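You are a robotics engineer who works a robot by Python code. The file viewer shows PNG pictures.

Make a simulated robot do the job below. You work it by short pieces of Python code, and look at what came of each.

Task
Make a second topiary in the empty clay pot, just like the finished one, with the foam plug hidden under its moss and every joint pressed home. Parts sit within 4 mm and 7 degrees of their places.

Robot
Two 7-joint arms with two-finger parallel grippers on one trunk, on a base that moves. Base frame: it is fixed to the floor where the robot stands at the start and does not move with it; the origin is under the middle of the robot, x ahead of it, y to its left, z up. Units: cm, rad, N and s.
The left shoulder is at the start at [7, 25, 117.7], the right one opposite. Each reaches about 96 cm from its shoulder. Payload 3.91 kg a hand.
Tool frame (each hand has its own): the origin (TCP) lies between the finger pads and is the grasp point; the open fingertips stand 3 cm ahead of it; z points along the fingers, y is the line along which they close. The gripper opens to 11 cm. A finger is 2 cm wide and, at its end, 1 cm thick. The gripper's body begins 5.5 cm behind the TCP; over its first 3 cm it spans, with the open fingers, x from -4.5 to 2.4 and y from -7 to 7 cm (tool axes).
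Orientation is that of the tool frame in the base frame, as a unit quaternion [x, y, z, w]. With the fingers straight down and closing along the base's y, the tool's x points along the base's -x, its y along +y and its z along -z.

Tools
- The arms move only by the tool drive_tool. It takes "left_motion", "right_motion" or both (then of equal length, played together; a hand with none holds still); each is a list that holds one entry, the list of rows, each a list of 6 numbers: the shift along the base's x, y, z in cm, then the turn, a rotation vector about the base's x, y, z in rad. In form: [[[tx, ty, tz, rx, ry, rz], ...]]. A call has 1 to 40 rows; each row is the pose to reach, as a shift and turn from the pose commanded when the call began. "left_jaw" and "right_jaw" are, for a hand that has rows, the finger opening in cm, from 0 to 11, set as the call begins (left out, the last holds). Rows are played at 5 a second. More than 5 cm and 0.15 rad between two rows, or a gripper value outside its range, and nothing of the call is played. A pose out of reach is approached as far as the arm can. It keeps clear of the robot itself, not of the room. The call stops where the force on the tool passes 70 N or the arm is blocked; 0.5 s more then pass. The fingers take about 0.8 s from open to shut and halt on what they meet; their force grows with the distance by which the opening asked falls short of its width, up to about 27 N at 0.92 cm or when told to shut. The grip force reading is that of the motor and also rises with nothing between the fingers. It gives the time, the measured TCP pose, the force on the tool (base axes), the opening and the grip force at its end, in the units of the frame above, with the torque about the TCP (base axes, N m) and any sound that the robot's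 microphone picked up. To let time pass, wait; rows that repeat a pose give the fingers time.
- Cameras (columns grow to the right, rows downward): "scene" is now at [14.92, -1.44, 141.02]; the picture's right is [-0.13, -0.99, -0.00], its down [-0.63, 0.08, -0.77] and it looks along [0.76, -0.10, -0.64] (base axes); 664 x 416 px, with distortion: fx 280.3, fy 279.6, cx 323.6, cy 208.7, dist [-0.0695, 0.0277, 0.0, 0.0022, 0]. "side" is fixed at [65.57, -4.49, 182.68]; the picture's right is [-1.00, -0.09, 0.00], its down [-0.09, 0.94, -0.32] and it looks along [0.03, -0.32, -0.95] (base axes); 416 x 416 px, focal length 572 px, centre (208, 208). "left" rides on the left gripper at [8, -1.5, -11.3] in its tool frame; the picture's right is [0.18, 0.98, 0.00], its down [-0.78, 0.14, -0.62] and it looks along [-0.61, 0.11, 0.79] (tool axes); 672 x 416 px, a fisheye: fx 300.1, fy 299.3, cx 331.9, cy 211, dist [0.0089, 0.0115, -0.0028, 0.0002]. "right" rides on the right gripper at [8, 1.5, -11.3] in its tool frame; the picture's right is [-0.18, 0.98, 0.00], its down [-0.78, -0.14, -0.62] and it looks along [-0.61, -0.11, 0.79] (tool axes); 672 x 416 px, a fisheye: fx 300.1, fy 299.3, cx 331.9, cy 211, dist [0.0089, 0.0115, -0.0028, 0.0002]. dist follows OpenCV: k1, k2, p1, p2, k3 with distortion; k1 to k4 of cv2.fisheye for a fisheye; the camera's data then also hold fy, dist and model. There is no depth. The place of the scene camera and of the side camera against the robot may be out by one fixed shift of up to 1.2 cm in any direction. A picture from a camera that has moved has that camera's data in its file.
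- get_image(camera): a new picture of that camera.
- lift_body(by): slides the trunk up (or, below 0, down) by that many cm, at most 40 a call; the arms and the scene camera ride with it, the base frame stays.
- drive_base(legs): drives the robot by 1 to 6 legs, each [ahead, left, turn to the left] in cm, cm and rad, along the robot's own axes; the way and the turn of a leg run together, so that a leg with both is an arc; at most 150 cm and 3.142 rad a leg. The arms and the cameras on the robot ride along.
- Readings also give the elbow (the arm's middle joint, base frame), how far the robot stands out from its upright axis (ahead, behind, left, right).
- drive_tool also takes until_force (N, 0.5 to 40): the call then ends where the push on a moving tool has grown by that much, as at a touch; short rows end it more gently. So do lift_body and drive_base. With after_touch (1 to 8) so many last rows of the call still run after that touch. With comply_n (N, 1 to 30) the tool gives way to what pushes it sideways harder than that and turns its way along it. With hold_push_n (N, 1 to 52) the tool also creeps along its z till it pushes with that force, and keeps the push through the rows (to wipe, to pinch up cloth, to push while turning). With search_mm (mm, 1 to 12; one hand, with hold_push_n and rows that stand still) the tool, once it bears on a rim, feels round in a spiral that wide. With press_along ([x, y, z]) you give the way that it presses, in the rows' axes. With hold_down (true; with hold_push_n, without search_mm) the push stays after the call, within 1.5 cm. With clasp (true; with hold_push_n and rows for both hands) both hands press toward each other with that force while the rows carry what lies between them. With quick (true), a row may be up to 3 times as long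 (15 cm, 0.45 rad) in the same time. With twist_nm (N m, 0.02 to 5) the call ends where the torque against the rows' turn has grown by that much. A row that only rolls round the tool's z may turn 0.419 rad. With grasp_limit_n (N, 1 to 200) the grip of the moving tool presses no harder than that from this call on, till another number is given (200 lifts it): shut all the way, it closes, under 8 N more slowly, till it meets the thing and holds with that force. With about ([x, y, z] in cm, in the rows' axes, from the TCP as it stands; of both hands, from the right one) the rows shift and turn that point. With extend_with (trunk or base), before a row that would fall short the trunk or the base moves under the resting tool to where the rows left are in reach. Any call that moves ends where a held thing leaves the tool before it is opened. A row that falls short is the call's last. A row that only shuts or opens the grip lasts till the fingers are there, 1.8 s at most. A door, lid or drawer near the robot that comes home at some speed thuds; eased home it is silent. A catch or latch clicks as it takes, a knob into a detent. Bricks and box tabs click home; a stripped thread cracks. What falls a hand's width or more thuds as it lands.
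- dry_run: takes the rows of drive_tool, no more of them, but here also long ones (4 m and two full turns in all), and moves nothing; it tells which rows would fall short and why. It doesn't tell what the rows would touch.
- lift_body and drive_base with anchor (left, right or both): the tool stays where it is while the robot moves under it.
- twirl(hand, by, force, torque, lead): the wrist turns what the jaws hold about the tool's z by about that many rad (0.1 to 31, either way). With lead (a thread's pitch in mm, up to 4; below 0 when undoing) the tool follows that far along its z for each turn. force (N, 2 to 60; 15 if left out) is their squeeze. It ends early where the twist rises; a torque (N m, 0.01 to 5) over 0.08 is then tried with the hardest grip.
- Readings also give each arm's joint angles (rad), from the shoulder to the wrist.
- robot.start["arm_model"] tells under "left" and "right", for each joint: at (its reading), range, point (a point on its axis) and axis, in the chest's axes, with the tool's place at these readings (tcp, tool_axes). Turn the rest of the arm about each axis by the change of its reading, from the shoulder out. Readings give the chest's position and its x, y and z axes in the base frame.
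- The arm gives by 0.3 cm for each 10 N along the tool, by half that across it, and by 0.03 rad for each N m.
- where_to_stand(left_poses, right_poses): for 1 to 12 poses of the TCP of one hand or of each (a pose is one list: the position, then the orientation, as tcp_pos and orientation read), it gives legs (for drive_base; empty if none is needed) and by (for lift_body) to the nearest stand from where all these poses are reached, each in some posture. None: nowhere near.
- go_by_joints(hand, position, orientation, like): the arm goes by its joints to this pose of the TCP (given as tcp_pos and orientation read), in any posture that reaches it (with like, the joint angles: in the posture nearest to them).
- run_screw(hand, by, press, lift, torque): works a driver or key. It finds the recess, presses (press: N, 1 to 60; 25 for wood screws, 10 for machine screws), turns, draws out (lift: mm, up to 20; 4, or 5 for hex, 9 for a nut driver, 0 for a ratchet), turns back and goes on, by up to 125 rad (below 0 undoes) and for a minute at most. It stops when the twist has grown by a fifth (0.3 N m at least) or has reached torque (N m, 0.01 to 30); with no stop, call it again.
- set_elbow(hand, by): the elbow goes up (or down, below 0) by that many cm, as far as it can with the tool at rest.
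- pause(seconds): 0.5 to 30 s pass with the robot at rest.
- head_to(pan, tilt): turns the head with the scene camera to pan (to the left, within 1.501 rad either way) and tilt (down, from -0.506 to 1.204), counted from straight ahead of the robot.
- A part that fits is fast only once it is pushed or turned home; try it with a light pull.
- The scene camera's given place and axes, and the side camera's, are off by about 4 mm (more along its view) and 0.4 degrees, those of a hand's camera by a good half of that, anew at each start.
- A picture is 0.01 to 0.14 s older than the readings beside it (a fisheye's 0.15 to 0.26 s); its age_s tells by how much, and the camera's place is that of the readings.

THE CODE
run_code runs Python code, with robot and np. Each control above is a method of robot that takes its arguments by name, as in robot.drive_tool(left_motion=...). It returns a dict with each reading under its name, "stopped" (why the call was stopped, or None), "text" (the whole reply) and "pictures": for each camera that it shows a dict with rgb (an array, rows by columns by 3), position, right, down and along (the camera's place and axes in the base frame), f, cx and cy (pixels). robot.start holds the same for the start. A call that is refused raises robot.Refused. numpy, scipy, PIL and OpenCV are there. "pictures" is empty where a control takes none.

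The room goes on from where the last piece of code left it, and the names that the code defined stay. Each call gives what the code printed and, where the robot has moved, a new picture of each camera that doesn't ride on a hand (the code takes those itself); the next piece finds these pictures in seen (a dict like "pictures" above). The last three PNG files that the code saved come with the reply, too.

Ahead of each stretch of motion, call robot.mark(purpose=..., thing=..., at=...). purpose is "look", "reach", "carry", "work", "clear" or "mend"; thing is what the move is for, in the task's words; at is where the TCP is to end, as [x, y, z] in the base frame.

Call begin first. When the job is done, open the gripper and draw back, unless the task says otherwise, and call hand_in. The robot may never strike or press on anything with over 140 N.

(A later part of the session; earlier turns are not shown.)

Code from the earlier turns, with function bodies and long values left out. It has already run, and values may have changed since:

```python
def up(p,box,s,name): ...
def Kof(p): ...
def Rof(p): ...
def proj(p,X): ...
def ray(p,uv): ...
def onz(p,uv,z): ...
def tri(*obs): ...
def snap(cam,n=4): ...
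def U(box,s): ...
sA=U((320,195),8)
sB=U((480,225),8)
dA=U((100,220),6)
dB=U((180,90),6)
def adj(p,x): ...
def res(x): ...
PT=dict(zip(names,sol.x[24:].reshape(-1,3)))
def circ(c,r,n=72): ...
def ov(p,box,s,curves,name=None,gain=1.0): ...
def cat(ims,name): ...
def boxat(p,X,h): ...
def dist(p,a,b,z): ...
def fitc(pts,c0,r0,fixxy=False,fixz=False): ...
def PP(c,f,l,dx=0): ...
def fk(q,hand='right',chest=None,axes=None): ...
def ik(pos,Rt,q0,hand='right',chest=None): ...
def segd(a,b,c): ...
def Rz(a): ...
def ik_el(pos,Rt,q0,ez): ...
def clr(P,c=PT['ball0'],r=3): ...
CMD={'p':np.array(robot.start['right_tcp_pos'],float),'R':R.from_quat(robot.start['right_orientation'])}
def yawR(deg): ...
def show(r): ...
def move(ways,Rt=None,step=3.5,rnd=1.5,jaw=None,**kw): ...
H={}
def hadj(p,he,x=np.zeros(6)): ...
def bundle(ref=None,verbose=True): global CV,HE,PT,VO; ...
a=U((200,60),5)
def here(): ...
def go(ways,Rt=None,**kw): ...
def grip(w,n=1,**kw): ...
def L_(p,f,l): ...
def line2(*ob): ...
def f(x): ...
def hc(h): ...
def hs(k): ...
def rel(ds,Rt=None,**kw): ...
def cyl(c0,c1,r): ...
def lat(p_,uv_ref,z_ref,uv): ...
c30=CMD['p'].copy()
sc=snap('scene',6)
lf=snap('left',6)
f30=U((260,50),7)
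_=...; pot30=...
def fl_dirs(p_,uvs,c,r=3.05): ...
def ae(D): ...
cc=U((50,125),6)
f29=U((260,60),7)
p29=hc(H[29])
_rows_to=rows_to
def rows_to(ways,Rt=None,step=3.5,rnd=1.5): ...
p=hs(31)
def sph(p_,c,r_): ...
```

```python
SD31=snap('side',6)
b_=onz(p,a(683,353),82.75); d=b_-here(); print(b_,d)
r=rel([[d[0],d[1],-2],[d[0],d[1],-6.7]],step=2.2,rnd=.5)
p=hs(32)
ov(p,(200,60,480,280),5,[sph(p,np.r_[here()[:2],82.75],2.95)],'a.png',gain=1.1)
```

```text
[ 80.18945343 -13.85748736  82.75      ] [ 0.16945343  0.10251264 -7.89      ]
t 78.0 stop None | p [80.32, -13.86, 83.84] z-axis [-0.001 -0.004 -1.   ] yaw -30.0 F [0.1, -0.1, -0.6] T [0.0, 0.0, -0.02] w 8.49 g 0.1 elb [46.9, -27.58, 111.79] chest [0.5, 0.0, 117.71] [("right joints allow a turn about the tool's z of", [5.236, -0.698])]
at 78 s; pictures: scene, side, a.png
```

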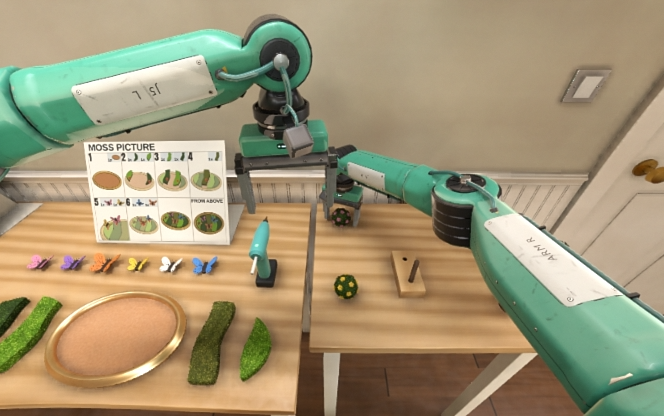

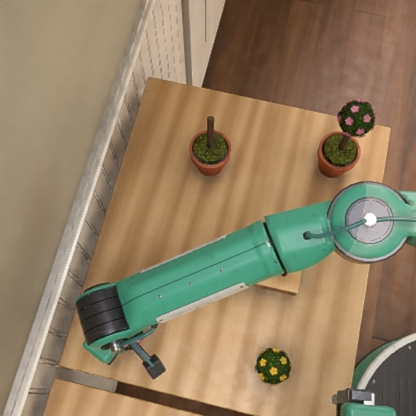

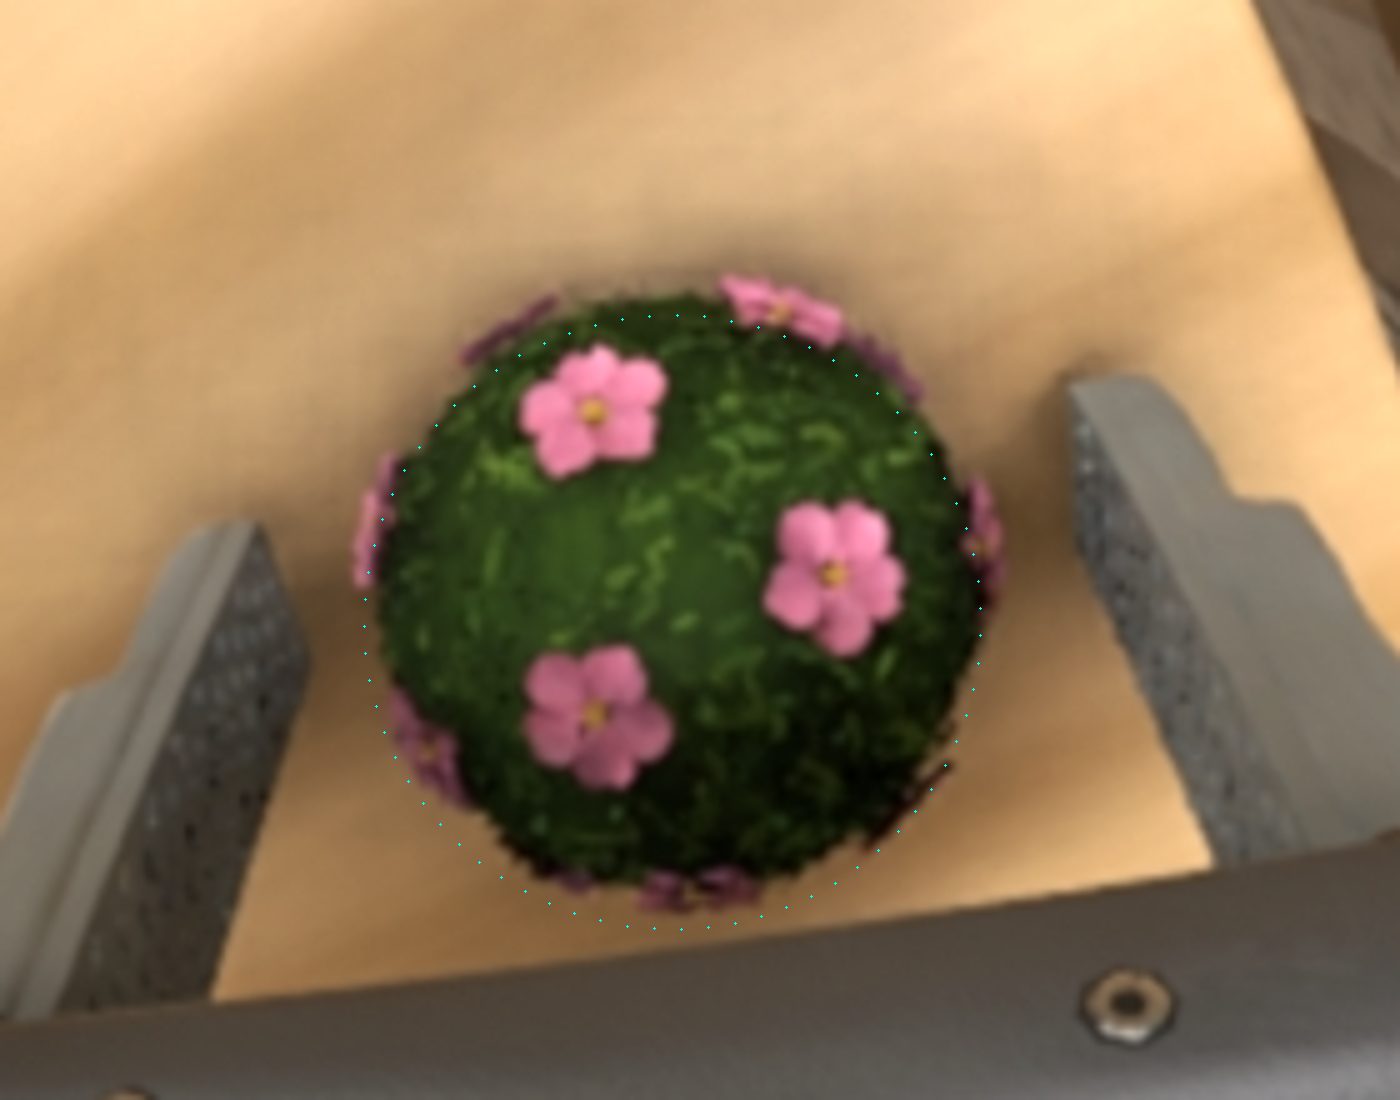

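```python
r=grip(0,grasp_limit_n=24)
p=hs(33); i1=ov(p,(255,100,415,260),4,[sph(p,np.r_[here()[:2],82.75],2.95)])
if 5.2<r['right_grip_width']<6.5:
    robot.mark(purpose='carry',thing='pink flower ball',at=[68.9,-47.65,100.7])
    r=move([CMD['p']+[-0.3,-0.3,9],[74,-33,108],[69.2,-47.72,108],[69.2,-47.72,104.2]],rnd=2,step=4)
    p=hs(34)
    cat([i1,ov(p,(255,100,415,260),4,[sph(p,here()-[0,0,1.1],2.95)])],'a.png')
    ov(p,(235,50,435,250),6,[],'b.png')
    sc=snap('scene',6); sd=snap('side',6); lf=snap('left',6)
    cat([ov(sc,(440,150,510,250),8,[]),ov(lf,(0,120,100,230),8,[])],'c.png')
```

```text
t 79.3 stop None | p [80.33, -13.67, 83.85] z-axis [ 0.001 -0.004 -1.   ] yaw -30.0 F [-0.8, 0.0, 0.8] T [-0.02, 0.03, -0.03] w 5.4 g 23.8 elb [46.38, -27.34, 111.79] chest [0.49, 0.0, 117.71] [('left_mean force', [-0.18, -0.29, 0.07]), ('right_mean force', [0.04, -0.04, 0.15]), ("right joints allow a turn about the tool's z of", [5.236, -0.698])]
t 84.1 stop None | p [68.86, -47.52, 104.58] z-axis [ 0.001 -0.002 -1.   ] yaw -30.0 F [0.7, -0.1, 0.1] T [0.0, 0.0, -0.01] w 5.4 g 23.7 elb [32.17, -55.63, 123.24] chest [0.45, -0.18, 117.69] [("right joints allow a turn about the tool's z of", [5.411, -0.524])]
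at 84 s; pictures: scene, side, a.png, b.png, c.png
```

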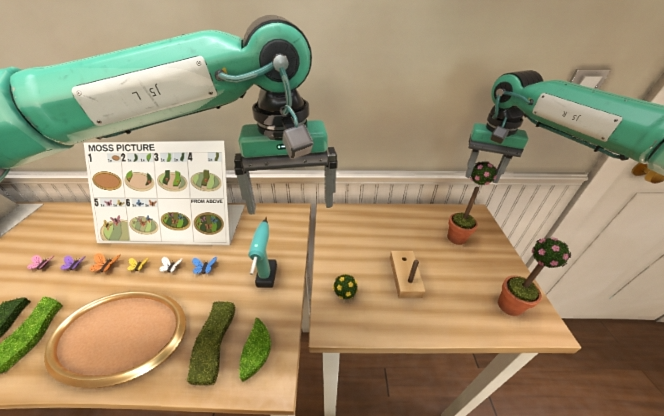

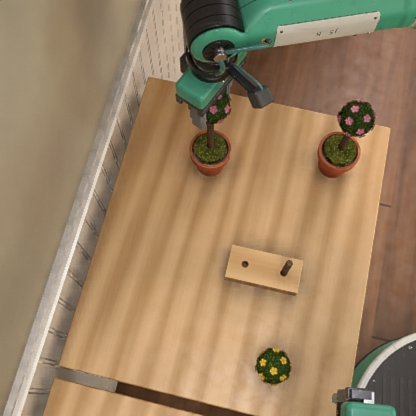

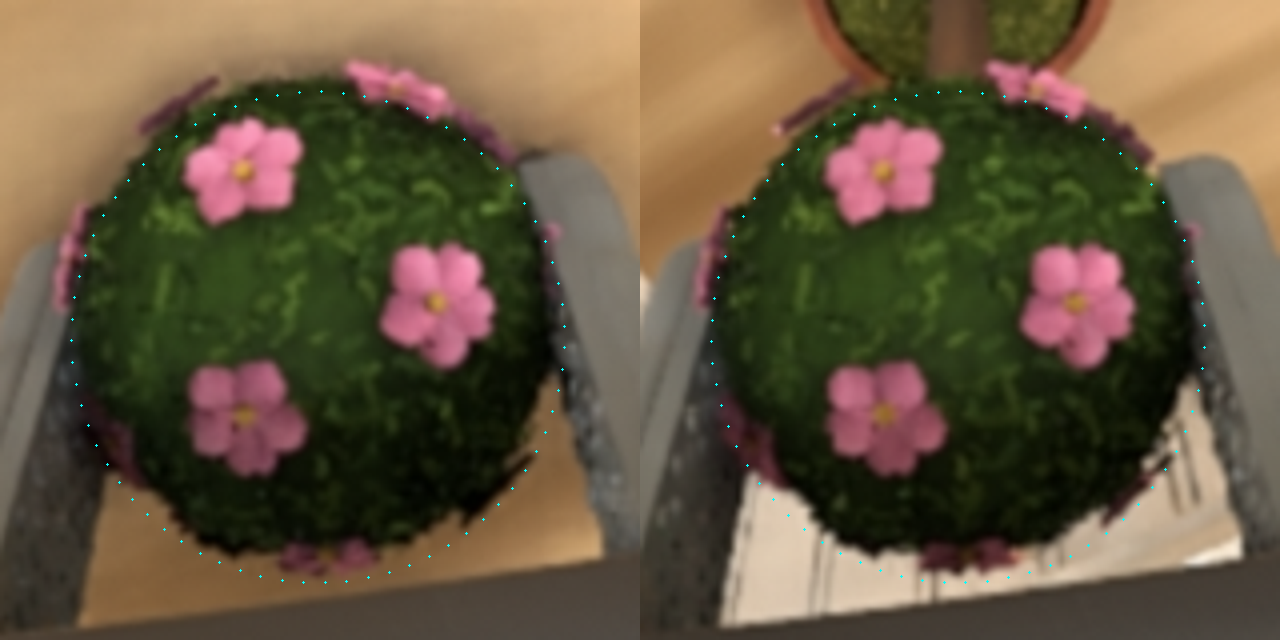

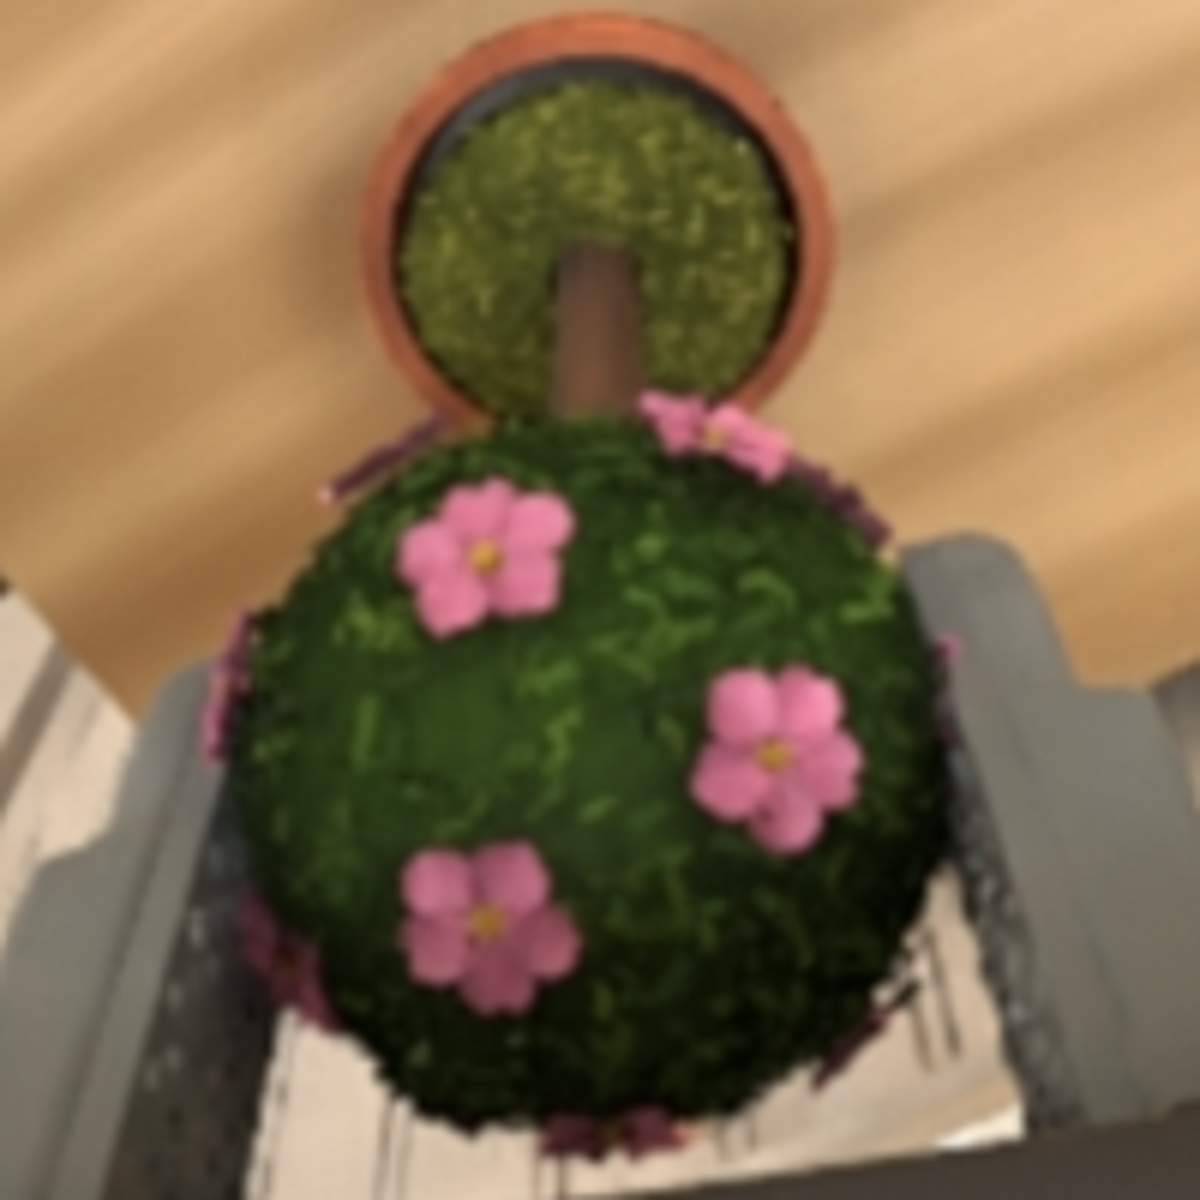

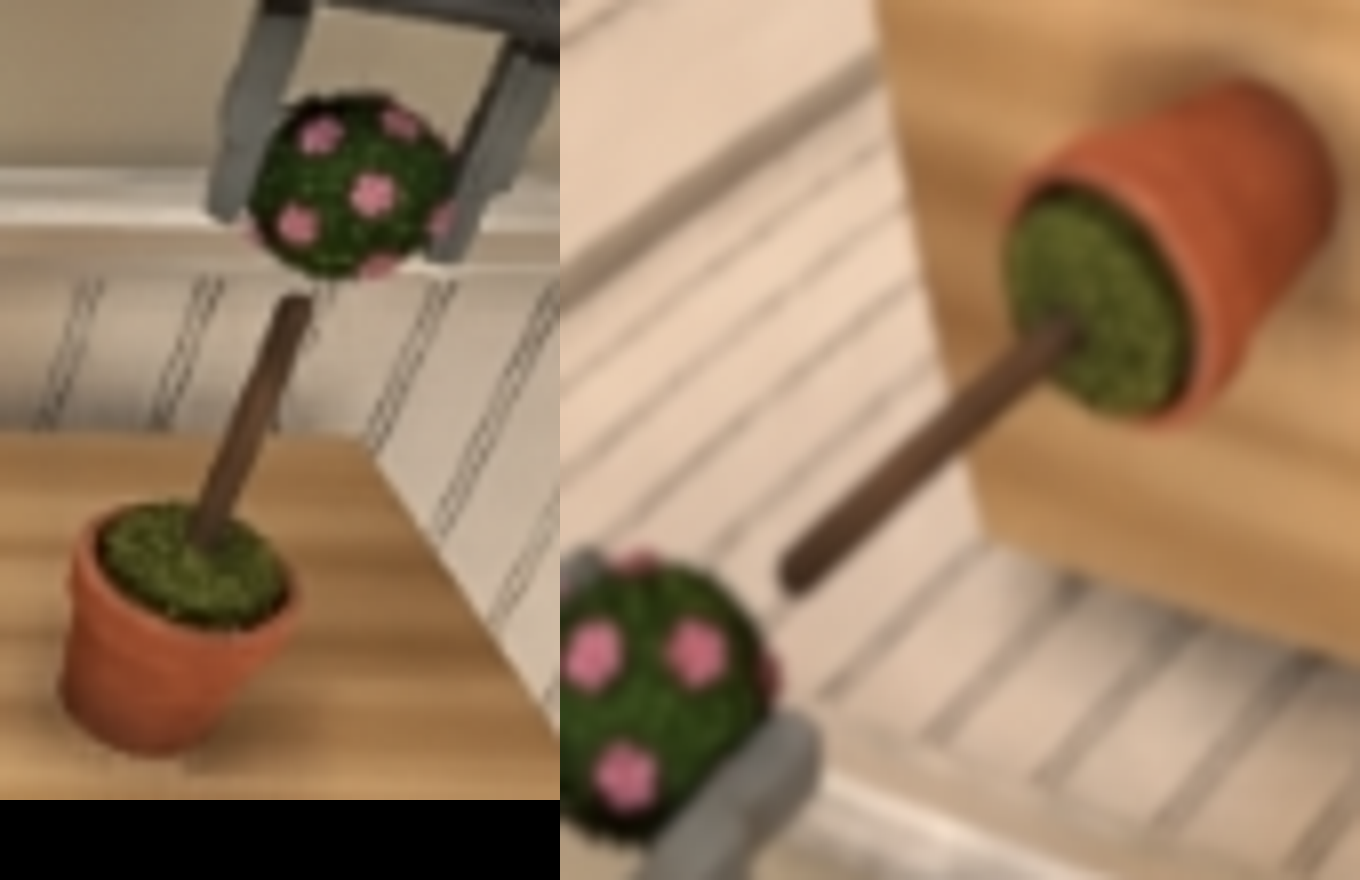

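```python
f34=U((235,50),6)
for z in (86.8,87.1): print('pot',fitc(L_(p,f34,[(390,250),(803,250),(597,56),(450,113),(745,113),(450,385),(745,385)]),np.r_[68.7,-47.2,z],3.3,fixz=True))
edge=[(595,420),(228,780),(955,790),(600,1140),(335,530),(860,535),(355,1045),(865,1020),(470,1125),(740,1108),(440,455)]
D=np.array([ray(p,f34(*u))[1] for u in edge]); ax_=np.linalg.lstsq(D,np.ones(len(D)),rcond=None)[0]; ca=1/np.linalg.norm(ax_); ax_*=ca
o=p['position']
for dz in (1.0,1.15,1.3):
    t=(here()[2]-dz-o[2])/ax_[2]; print('ball',(o+t*ax_).round(2),'r',round(t*np.sqrt(1-ca*ca),2))
sdA=adj(sd,VO['side'])
cat([ov(SD31,(180,80,245,185),9,[],gain=1.3),ov(sd,(180,80,245,185),9,[],gain=1.3)],'a.png')
print(here())
```

```text
pot (array([ 69.04, -47.53,  86.8 ,   3.35]), np.float64(0.09))
pot (array([ 68.98, -47.47,  87.1 ,   3.31]), np.float64(0.09))
ball [ 68.61 -47.34 103.58] r 2.84
ball [ 68.68 -47.4  103.43] r 2.87
ball [ 68.75 -47.46 103.28] r 2.91
[ 68.86 -47.52 104.58]
at 84 s; pictures: a.png
```

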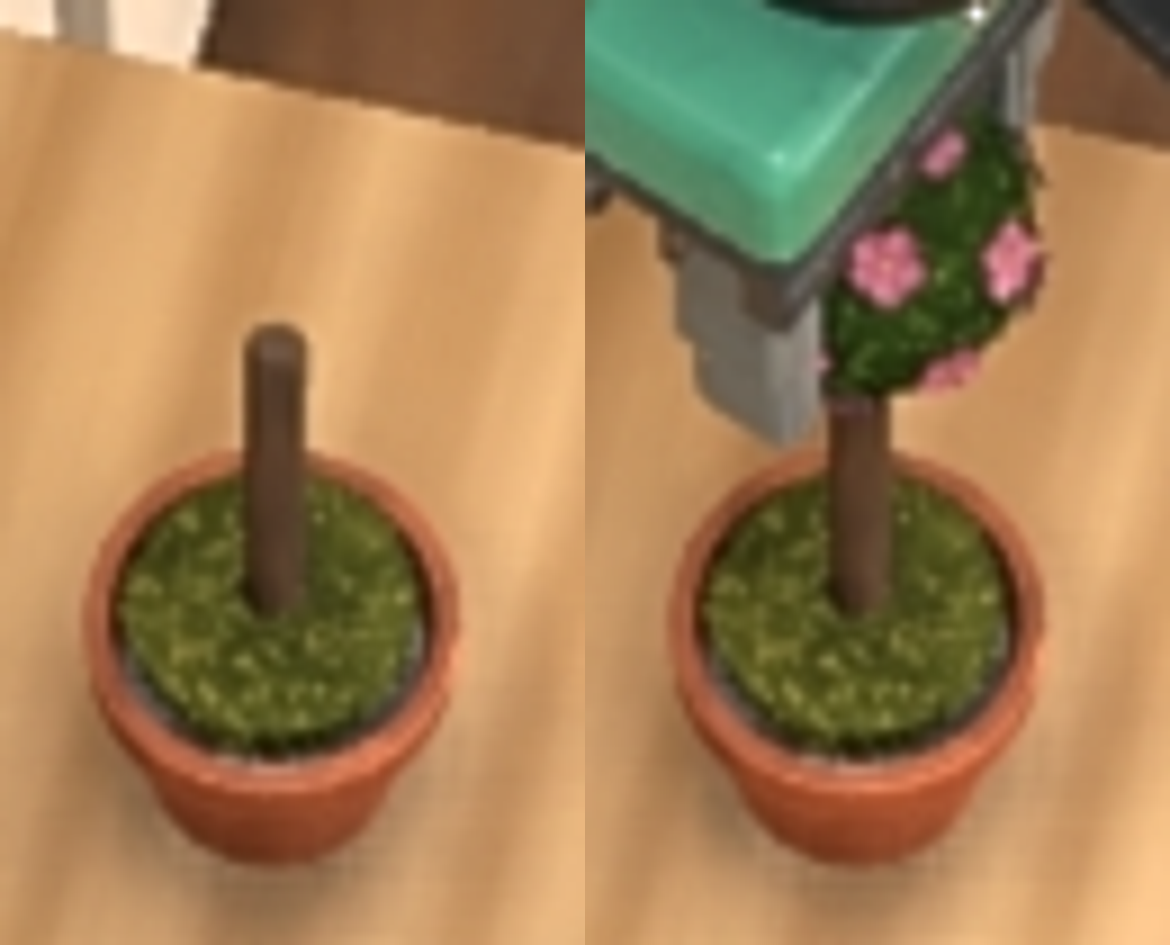

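```python
c_before=CMD['p'].copy(); z_before=here()[2]
r=rel([[0.25,-0.05,-0.7],[0.25,-0.05,-4.7]],step=0.45,rnd=0.15,until_force=6)
p=hs(35)
ov(p,(235,50,435,250),5,[],'a.png')
sc=snap('scene'); lf=snap('left')
cat([ov(sc,(440,150,510,250),8,[]),ov(lf,(0,120,100,230),8,[])],'b.png')
```

```text
t 87.3 stop stopped in row 13 (right hand): the force on the tool changed by as much as was asked; the commanded pose now lies on the row's line, as far along as the tool got | p [69.22, -47.71, 100.79] z-axis [-0.004 -0.007 -1.   ] yaw -30.0 F [-1.5, -1.4, 1.2] T [-0.16, 0.12, 0.0] w 5.4 g 23.5 elb [32.63, -55.42, 121.57] chest [0.41, -0.17, 117.68] [("right joints allow a turn about the tool's z of", [5.411, -0.524]), ('heard', 'snap'), ('stopped in row 13 (right hand)', "the force on the tool changed by as much as was asked; the commanded pose now lies on the row's line, as far along as the tool got")]
at 87 s; pictures: scene, side, a.png, b.png
```

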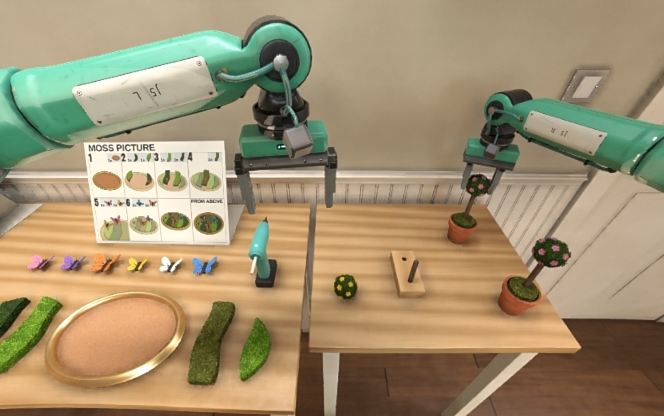

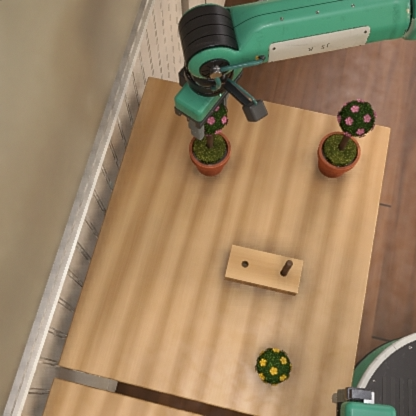

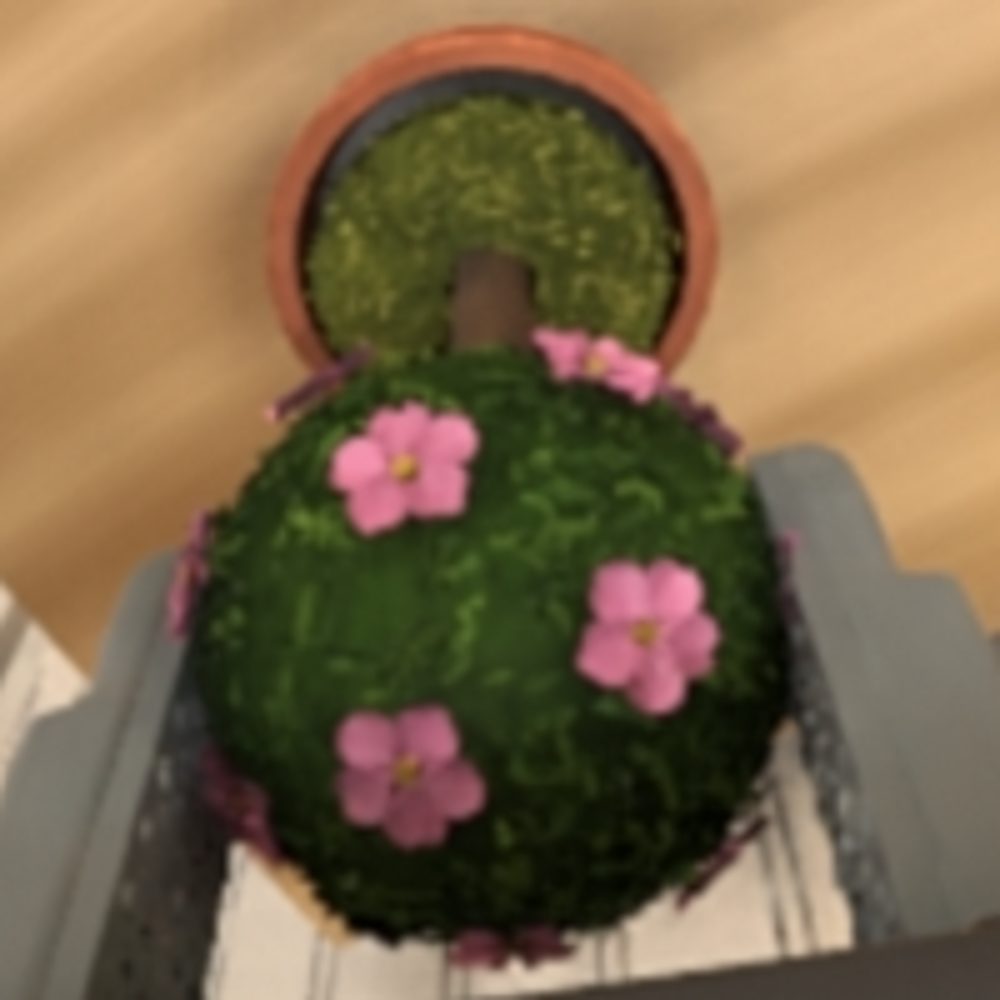

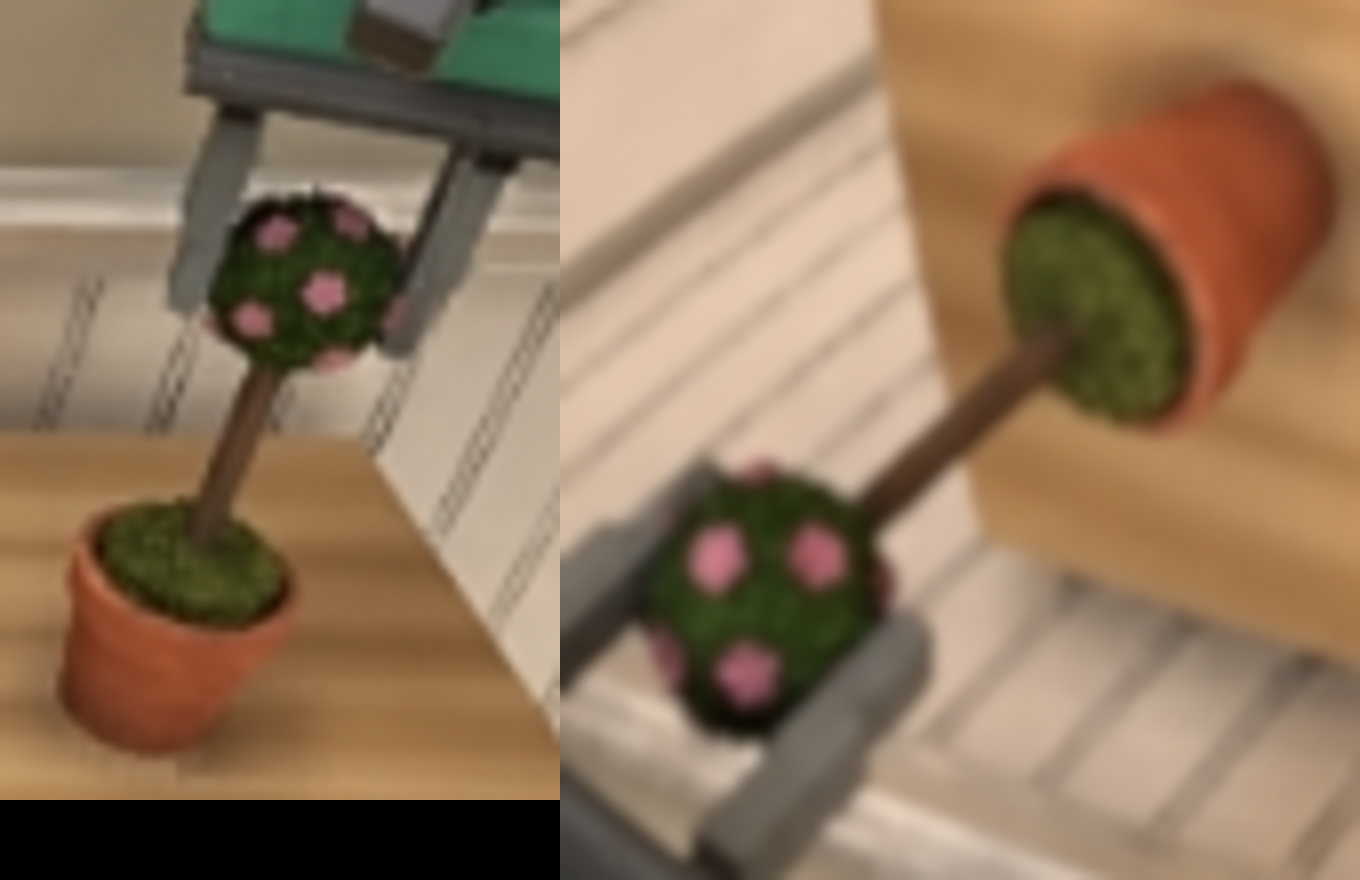

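```python
CMD['p']=c_before+[0.25,-0.05,-3.8]
robot.mark(purpose='work',thing='pink flower ball',at=[69.15,-47.7,100.7])
r=rel([[0,0,-0.8]],step=0.35,until_force=25)
assert not r['stopped']
r=rel([[-0.03,-0.03,1.25]],step=0.5)
p=hs(36); i1=ov(p,(235,50,435,250),3.3,[])
r=rel([[0,0,-0.42]],step=0.5)
p=hs(37); cat([i1,ov(p,(235,50,435,250),3.3,[])],'a.png')
```

```text
t 88.3 stop None | p [69.21, -47.55, 100.61] z-axis [ 0.003 -0.011 -1.   ] yaw -30.1 F [-2.5, -1.9, 17.0] T [-0.23, 0.12, -0.03] w 5.4 g 23.6 elb [32.7, -55.61, 121.36] chest [0.23, -0.07, 117.71] [("right joints allow a turn about the tool's z of", [5.411, -0.524])]
t 89.5 stop None | p [69.18, -47.63, 100.92] z-axis [ 0.  0. -1.] yaw -30.0 F [0.1, 0.5, -2.3] T [-0.03, 0.0, 0.02] w 5.4 g 23.9 elb [32.56, -55.57, 121.25] chest [0.54, -0.18, 117.73] [("right joints allow a turn about the tool's z of", [5.411, -0.524])]
t 90.1 stop None | p [69.1, -47.72, 100.71] z-axis [ 0.001  0.002 -1.   ] yaw -30.0 F [-0.4, 0.3, -1.1] T [0.04, -0.01, 0.01] w 5.4 g 23.5 elb [32.55, -55.5, 121.05] chest [0.51, -0.14, 117.75] [("right joints allow a turn about the tool's z of", [5.411, -0.524])]
at 90 s; pictures: scene, side, a.png
```

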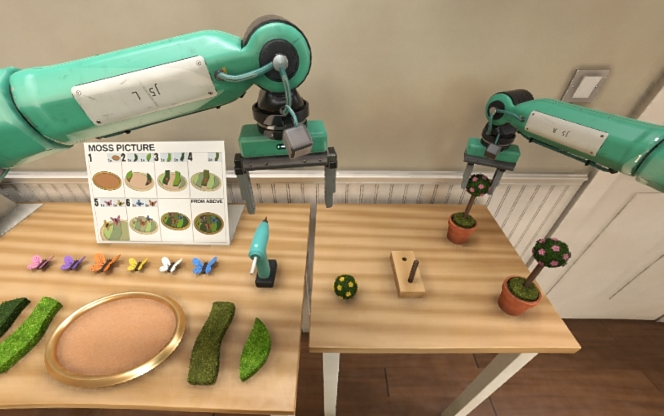

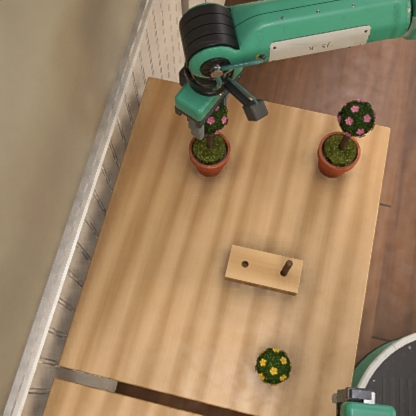

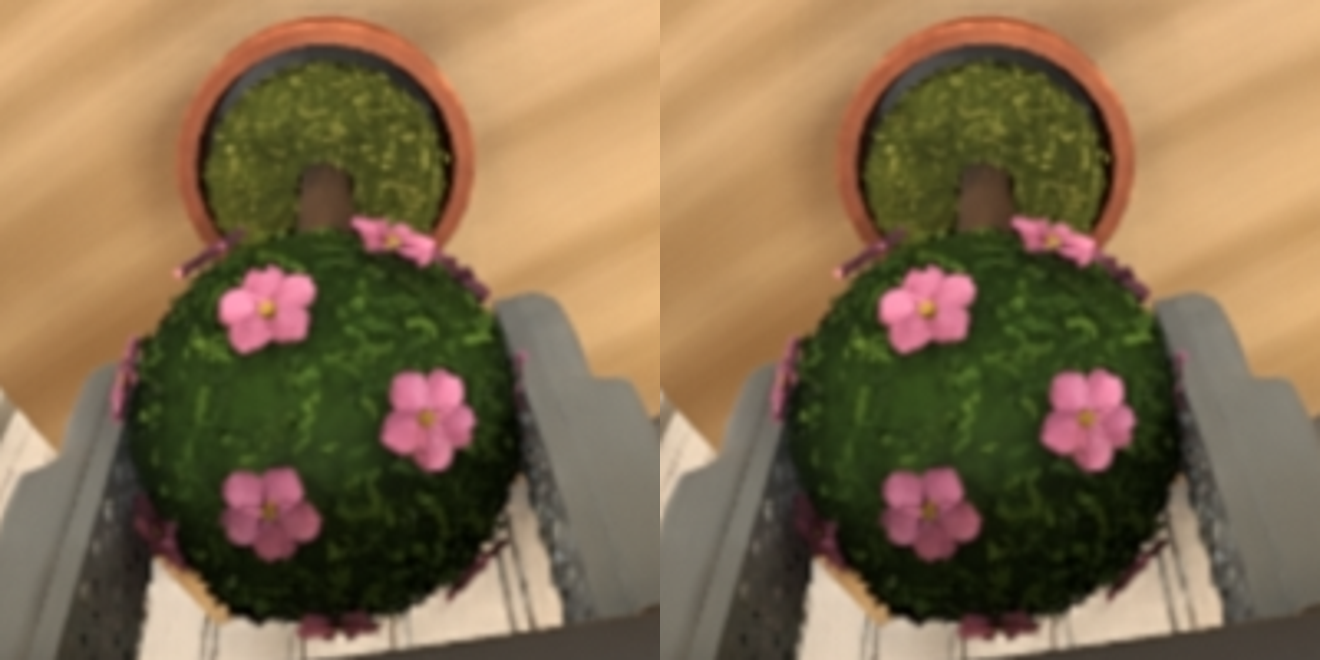

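```python
robot.mark(purpose='clear',thing='finished second topiary',at=[56,-44,115])
r=grip(9.5)
r=move([CMD['p']+[0,0,11],[56,-44,115]],rnd=2,step=4)
p=hs(38); up(p,(0,0,672,416),2,'a.png')
sc=snap('scene',8); sd=snap('side',8); lf=snap('left',8)
cat([ov(sc,(435,165,585,325),6,[]),ov(lf,(0,120,100,230),5,[])],'b.png')
up(sd,(180,80,400,190),6,'c.png')
```

```text
t 90.6 stop None | p [69.23, -47.77, 100.7] z-axis [-0.001  0.002 -1.   ] yaw -30.0 F [0.4, -0.1, 0.5] T [0.02, 0.0, -0.01] w 9.5 g 0.0 elb [32.55, -55.5, 121.05] chest [0.5, -0.16, 117.75] [('left_mean force', [-0.19, 0.21, 0.12]), ('right_mean force', [-0.03, -0.02, -0.01]), ("right joints allow a turn about the tool's z of", [5.411, -0.524])]
t 93.1 stop None | p [55.69, -43.99, 115.21] z-axis [ 0.  0. -1.] yaw -30.0 F [0.6, -0.4, 0.1] T [0.01, 0.01, -0.01] w 9.5 g 0.1 elb [23.89, -60.66, 124.86] chest [0.38, -0.17, 117.79] [("right joints allow a turn about the tool's z of", [5.061, -0.873])]
at 93 s; pictures: scene, side, a.png, b.png, c.png
```

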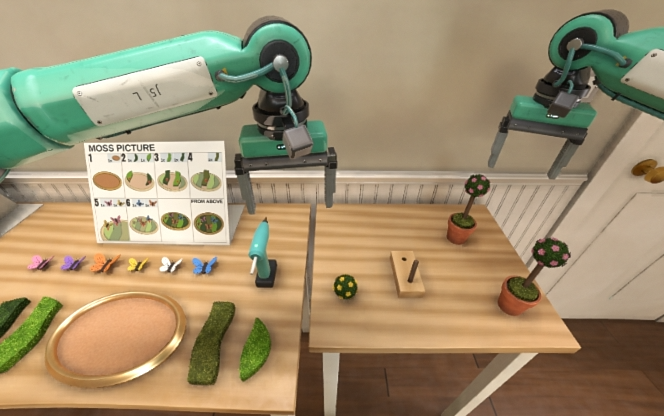

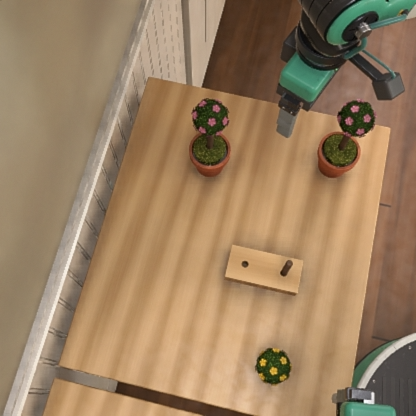

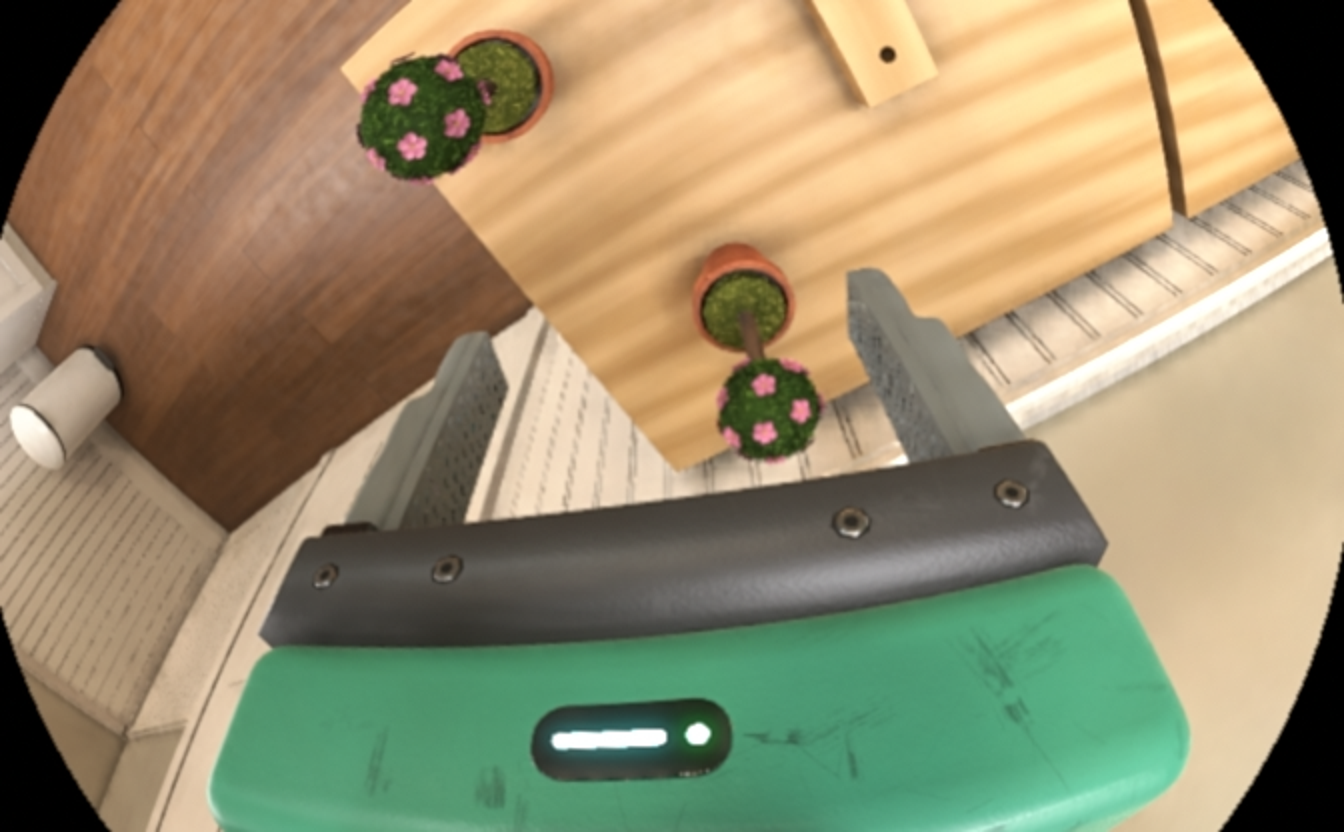

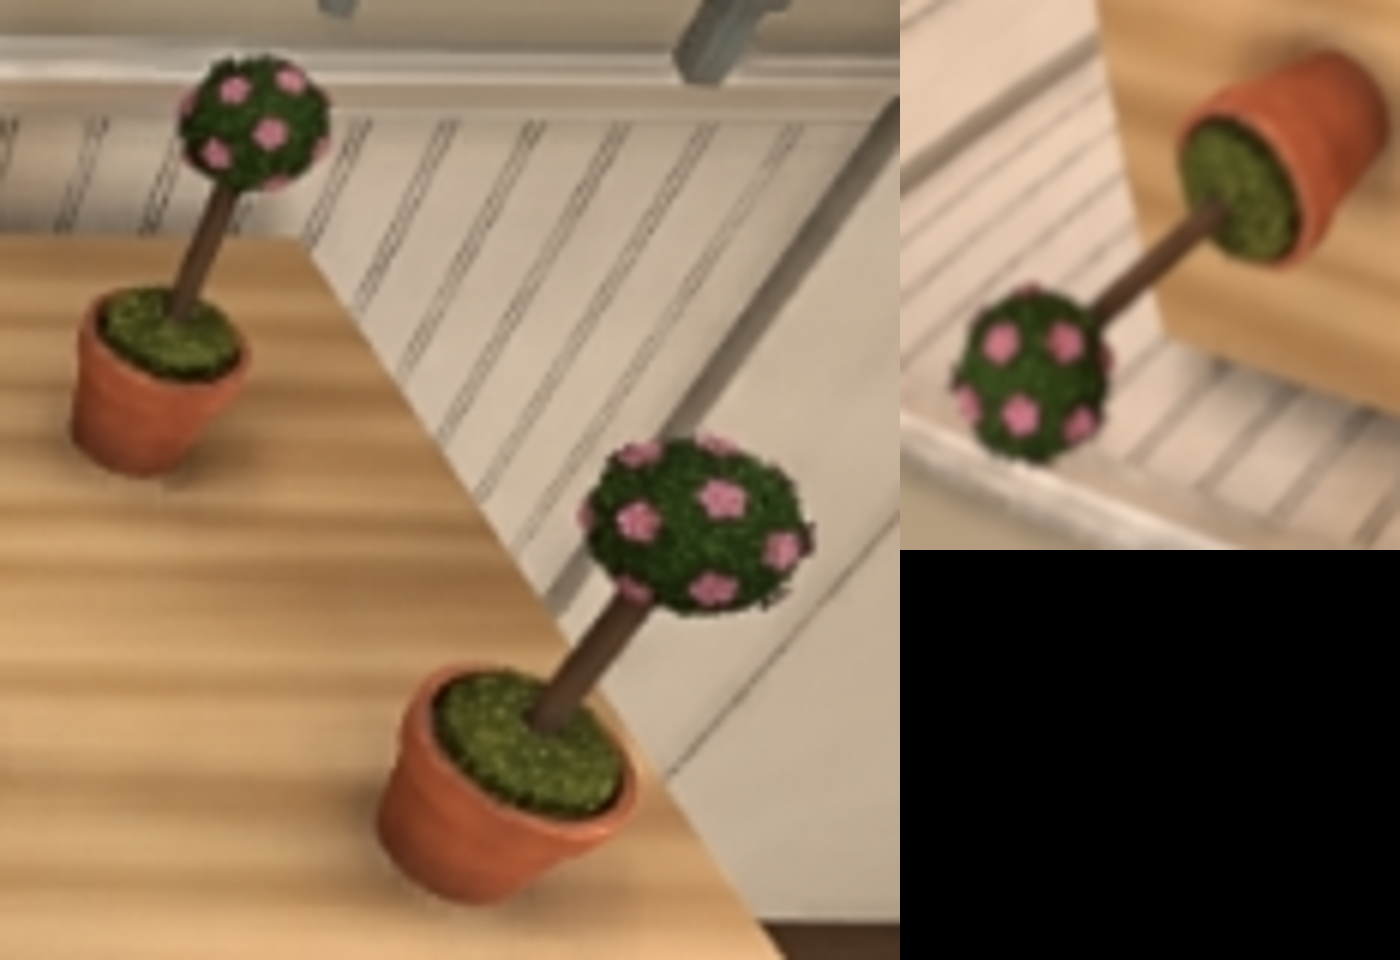

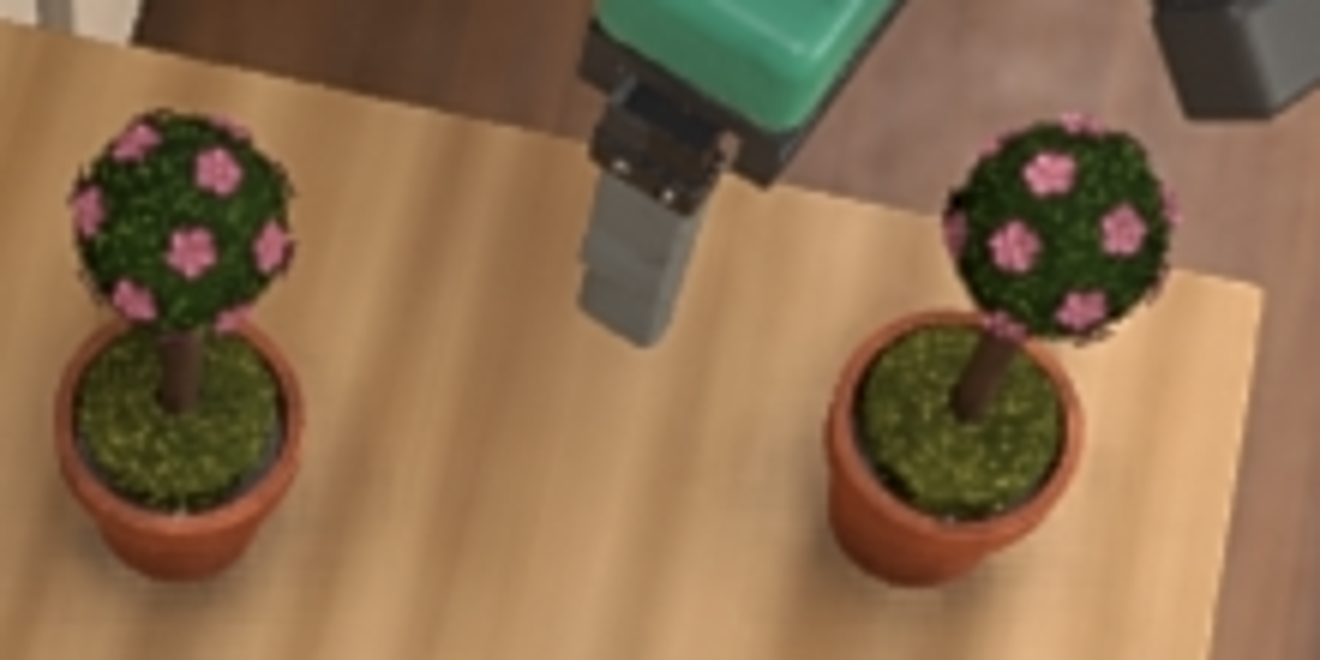

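```python
sdA=adj(sd,VO['side']); scA=adj(sc,VO['scene']); g=U((435,165),6); h=U((180,80),6)
for nm,(bs_,bd,rs_,rd,ss,sd_,md) in {'new':((255,124),(185,221),(166,337),(180,419),(181,312),(178,397),(176,413)),'model':((697,525),(1060,230),(522,746),(957,427),(546,718),(969,405),(962,420))}.items():
    B=tri((scA,g(*bs_)),(sdA,h(*bd)))[0]; Rr=tri((scA,g(*rs_)),(sdA,h(*rd)))[0]; S=tri((scA,g(*ss)),(sdA,h(*sd_)))[0]
    print(nm,'ball',B,'rim',Rr,'moss crown',S,'ball-rim',(B-Rr).round(2),'moss centre-rim',(onz(sdA,h(*md),Rr[2]+.5)-Rr).round(2))
```

```text
new ball [ 68.98 -47.31  99.6 ] rim [ 69.05 -47.21  87.11] moss crown [ 69.08 -47.35  88.65] ball-rim [-0.07 -0.1  12.49] moss centre-rim [0.11 0.01 0.5 ]
model ball [ 45.4  -49.35  99.57] rim [ 45.48 -49.21  87.05] moss crown [ 45.46 -49.19  88.85] ball-rim [-0.08 -0.14 12.52] moss centre-rim [-0.04  0.01  0.5 ]
at 93 s; pictures: none, as the robot has not moved
```

Request:
hand_in()

```text
Handed in.
```

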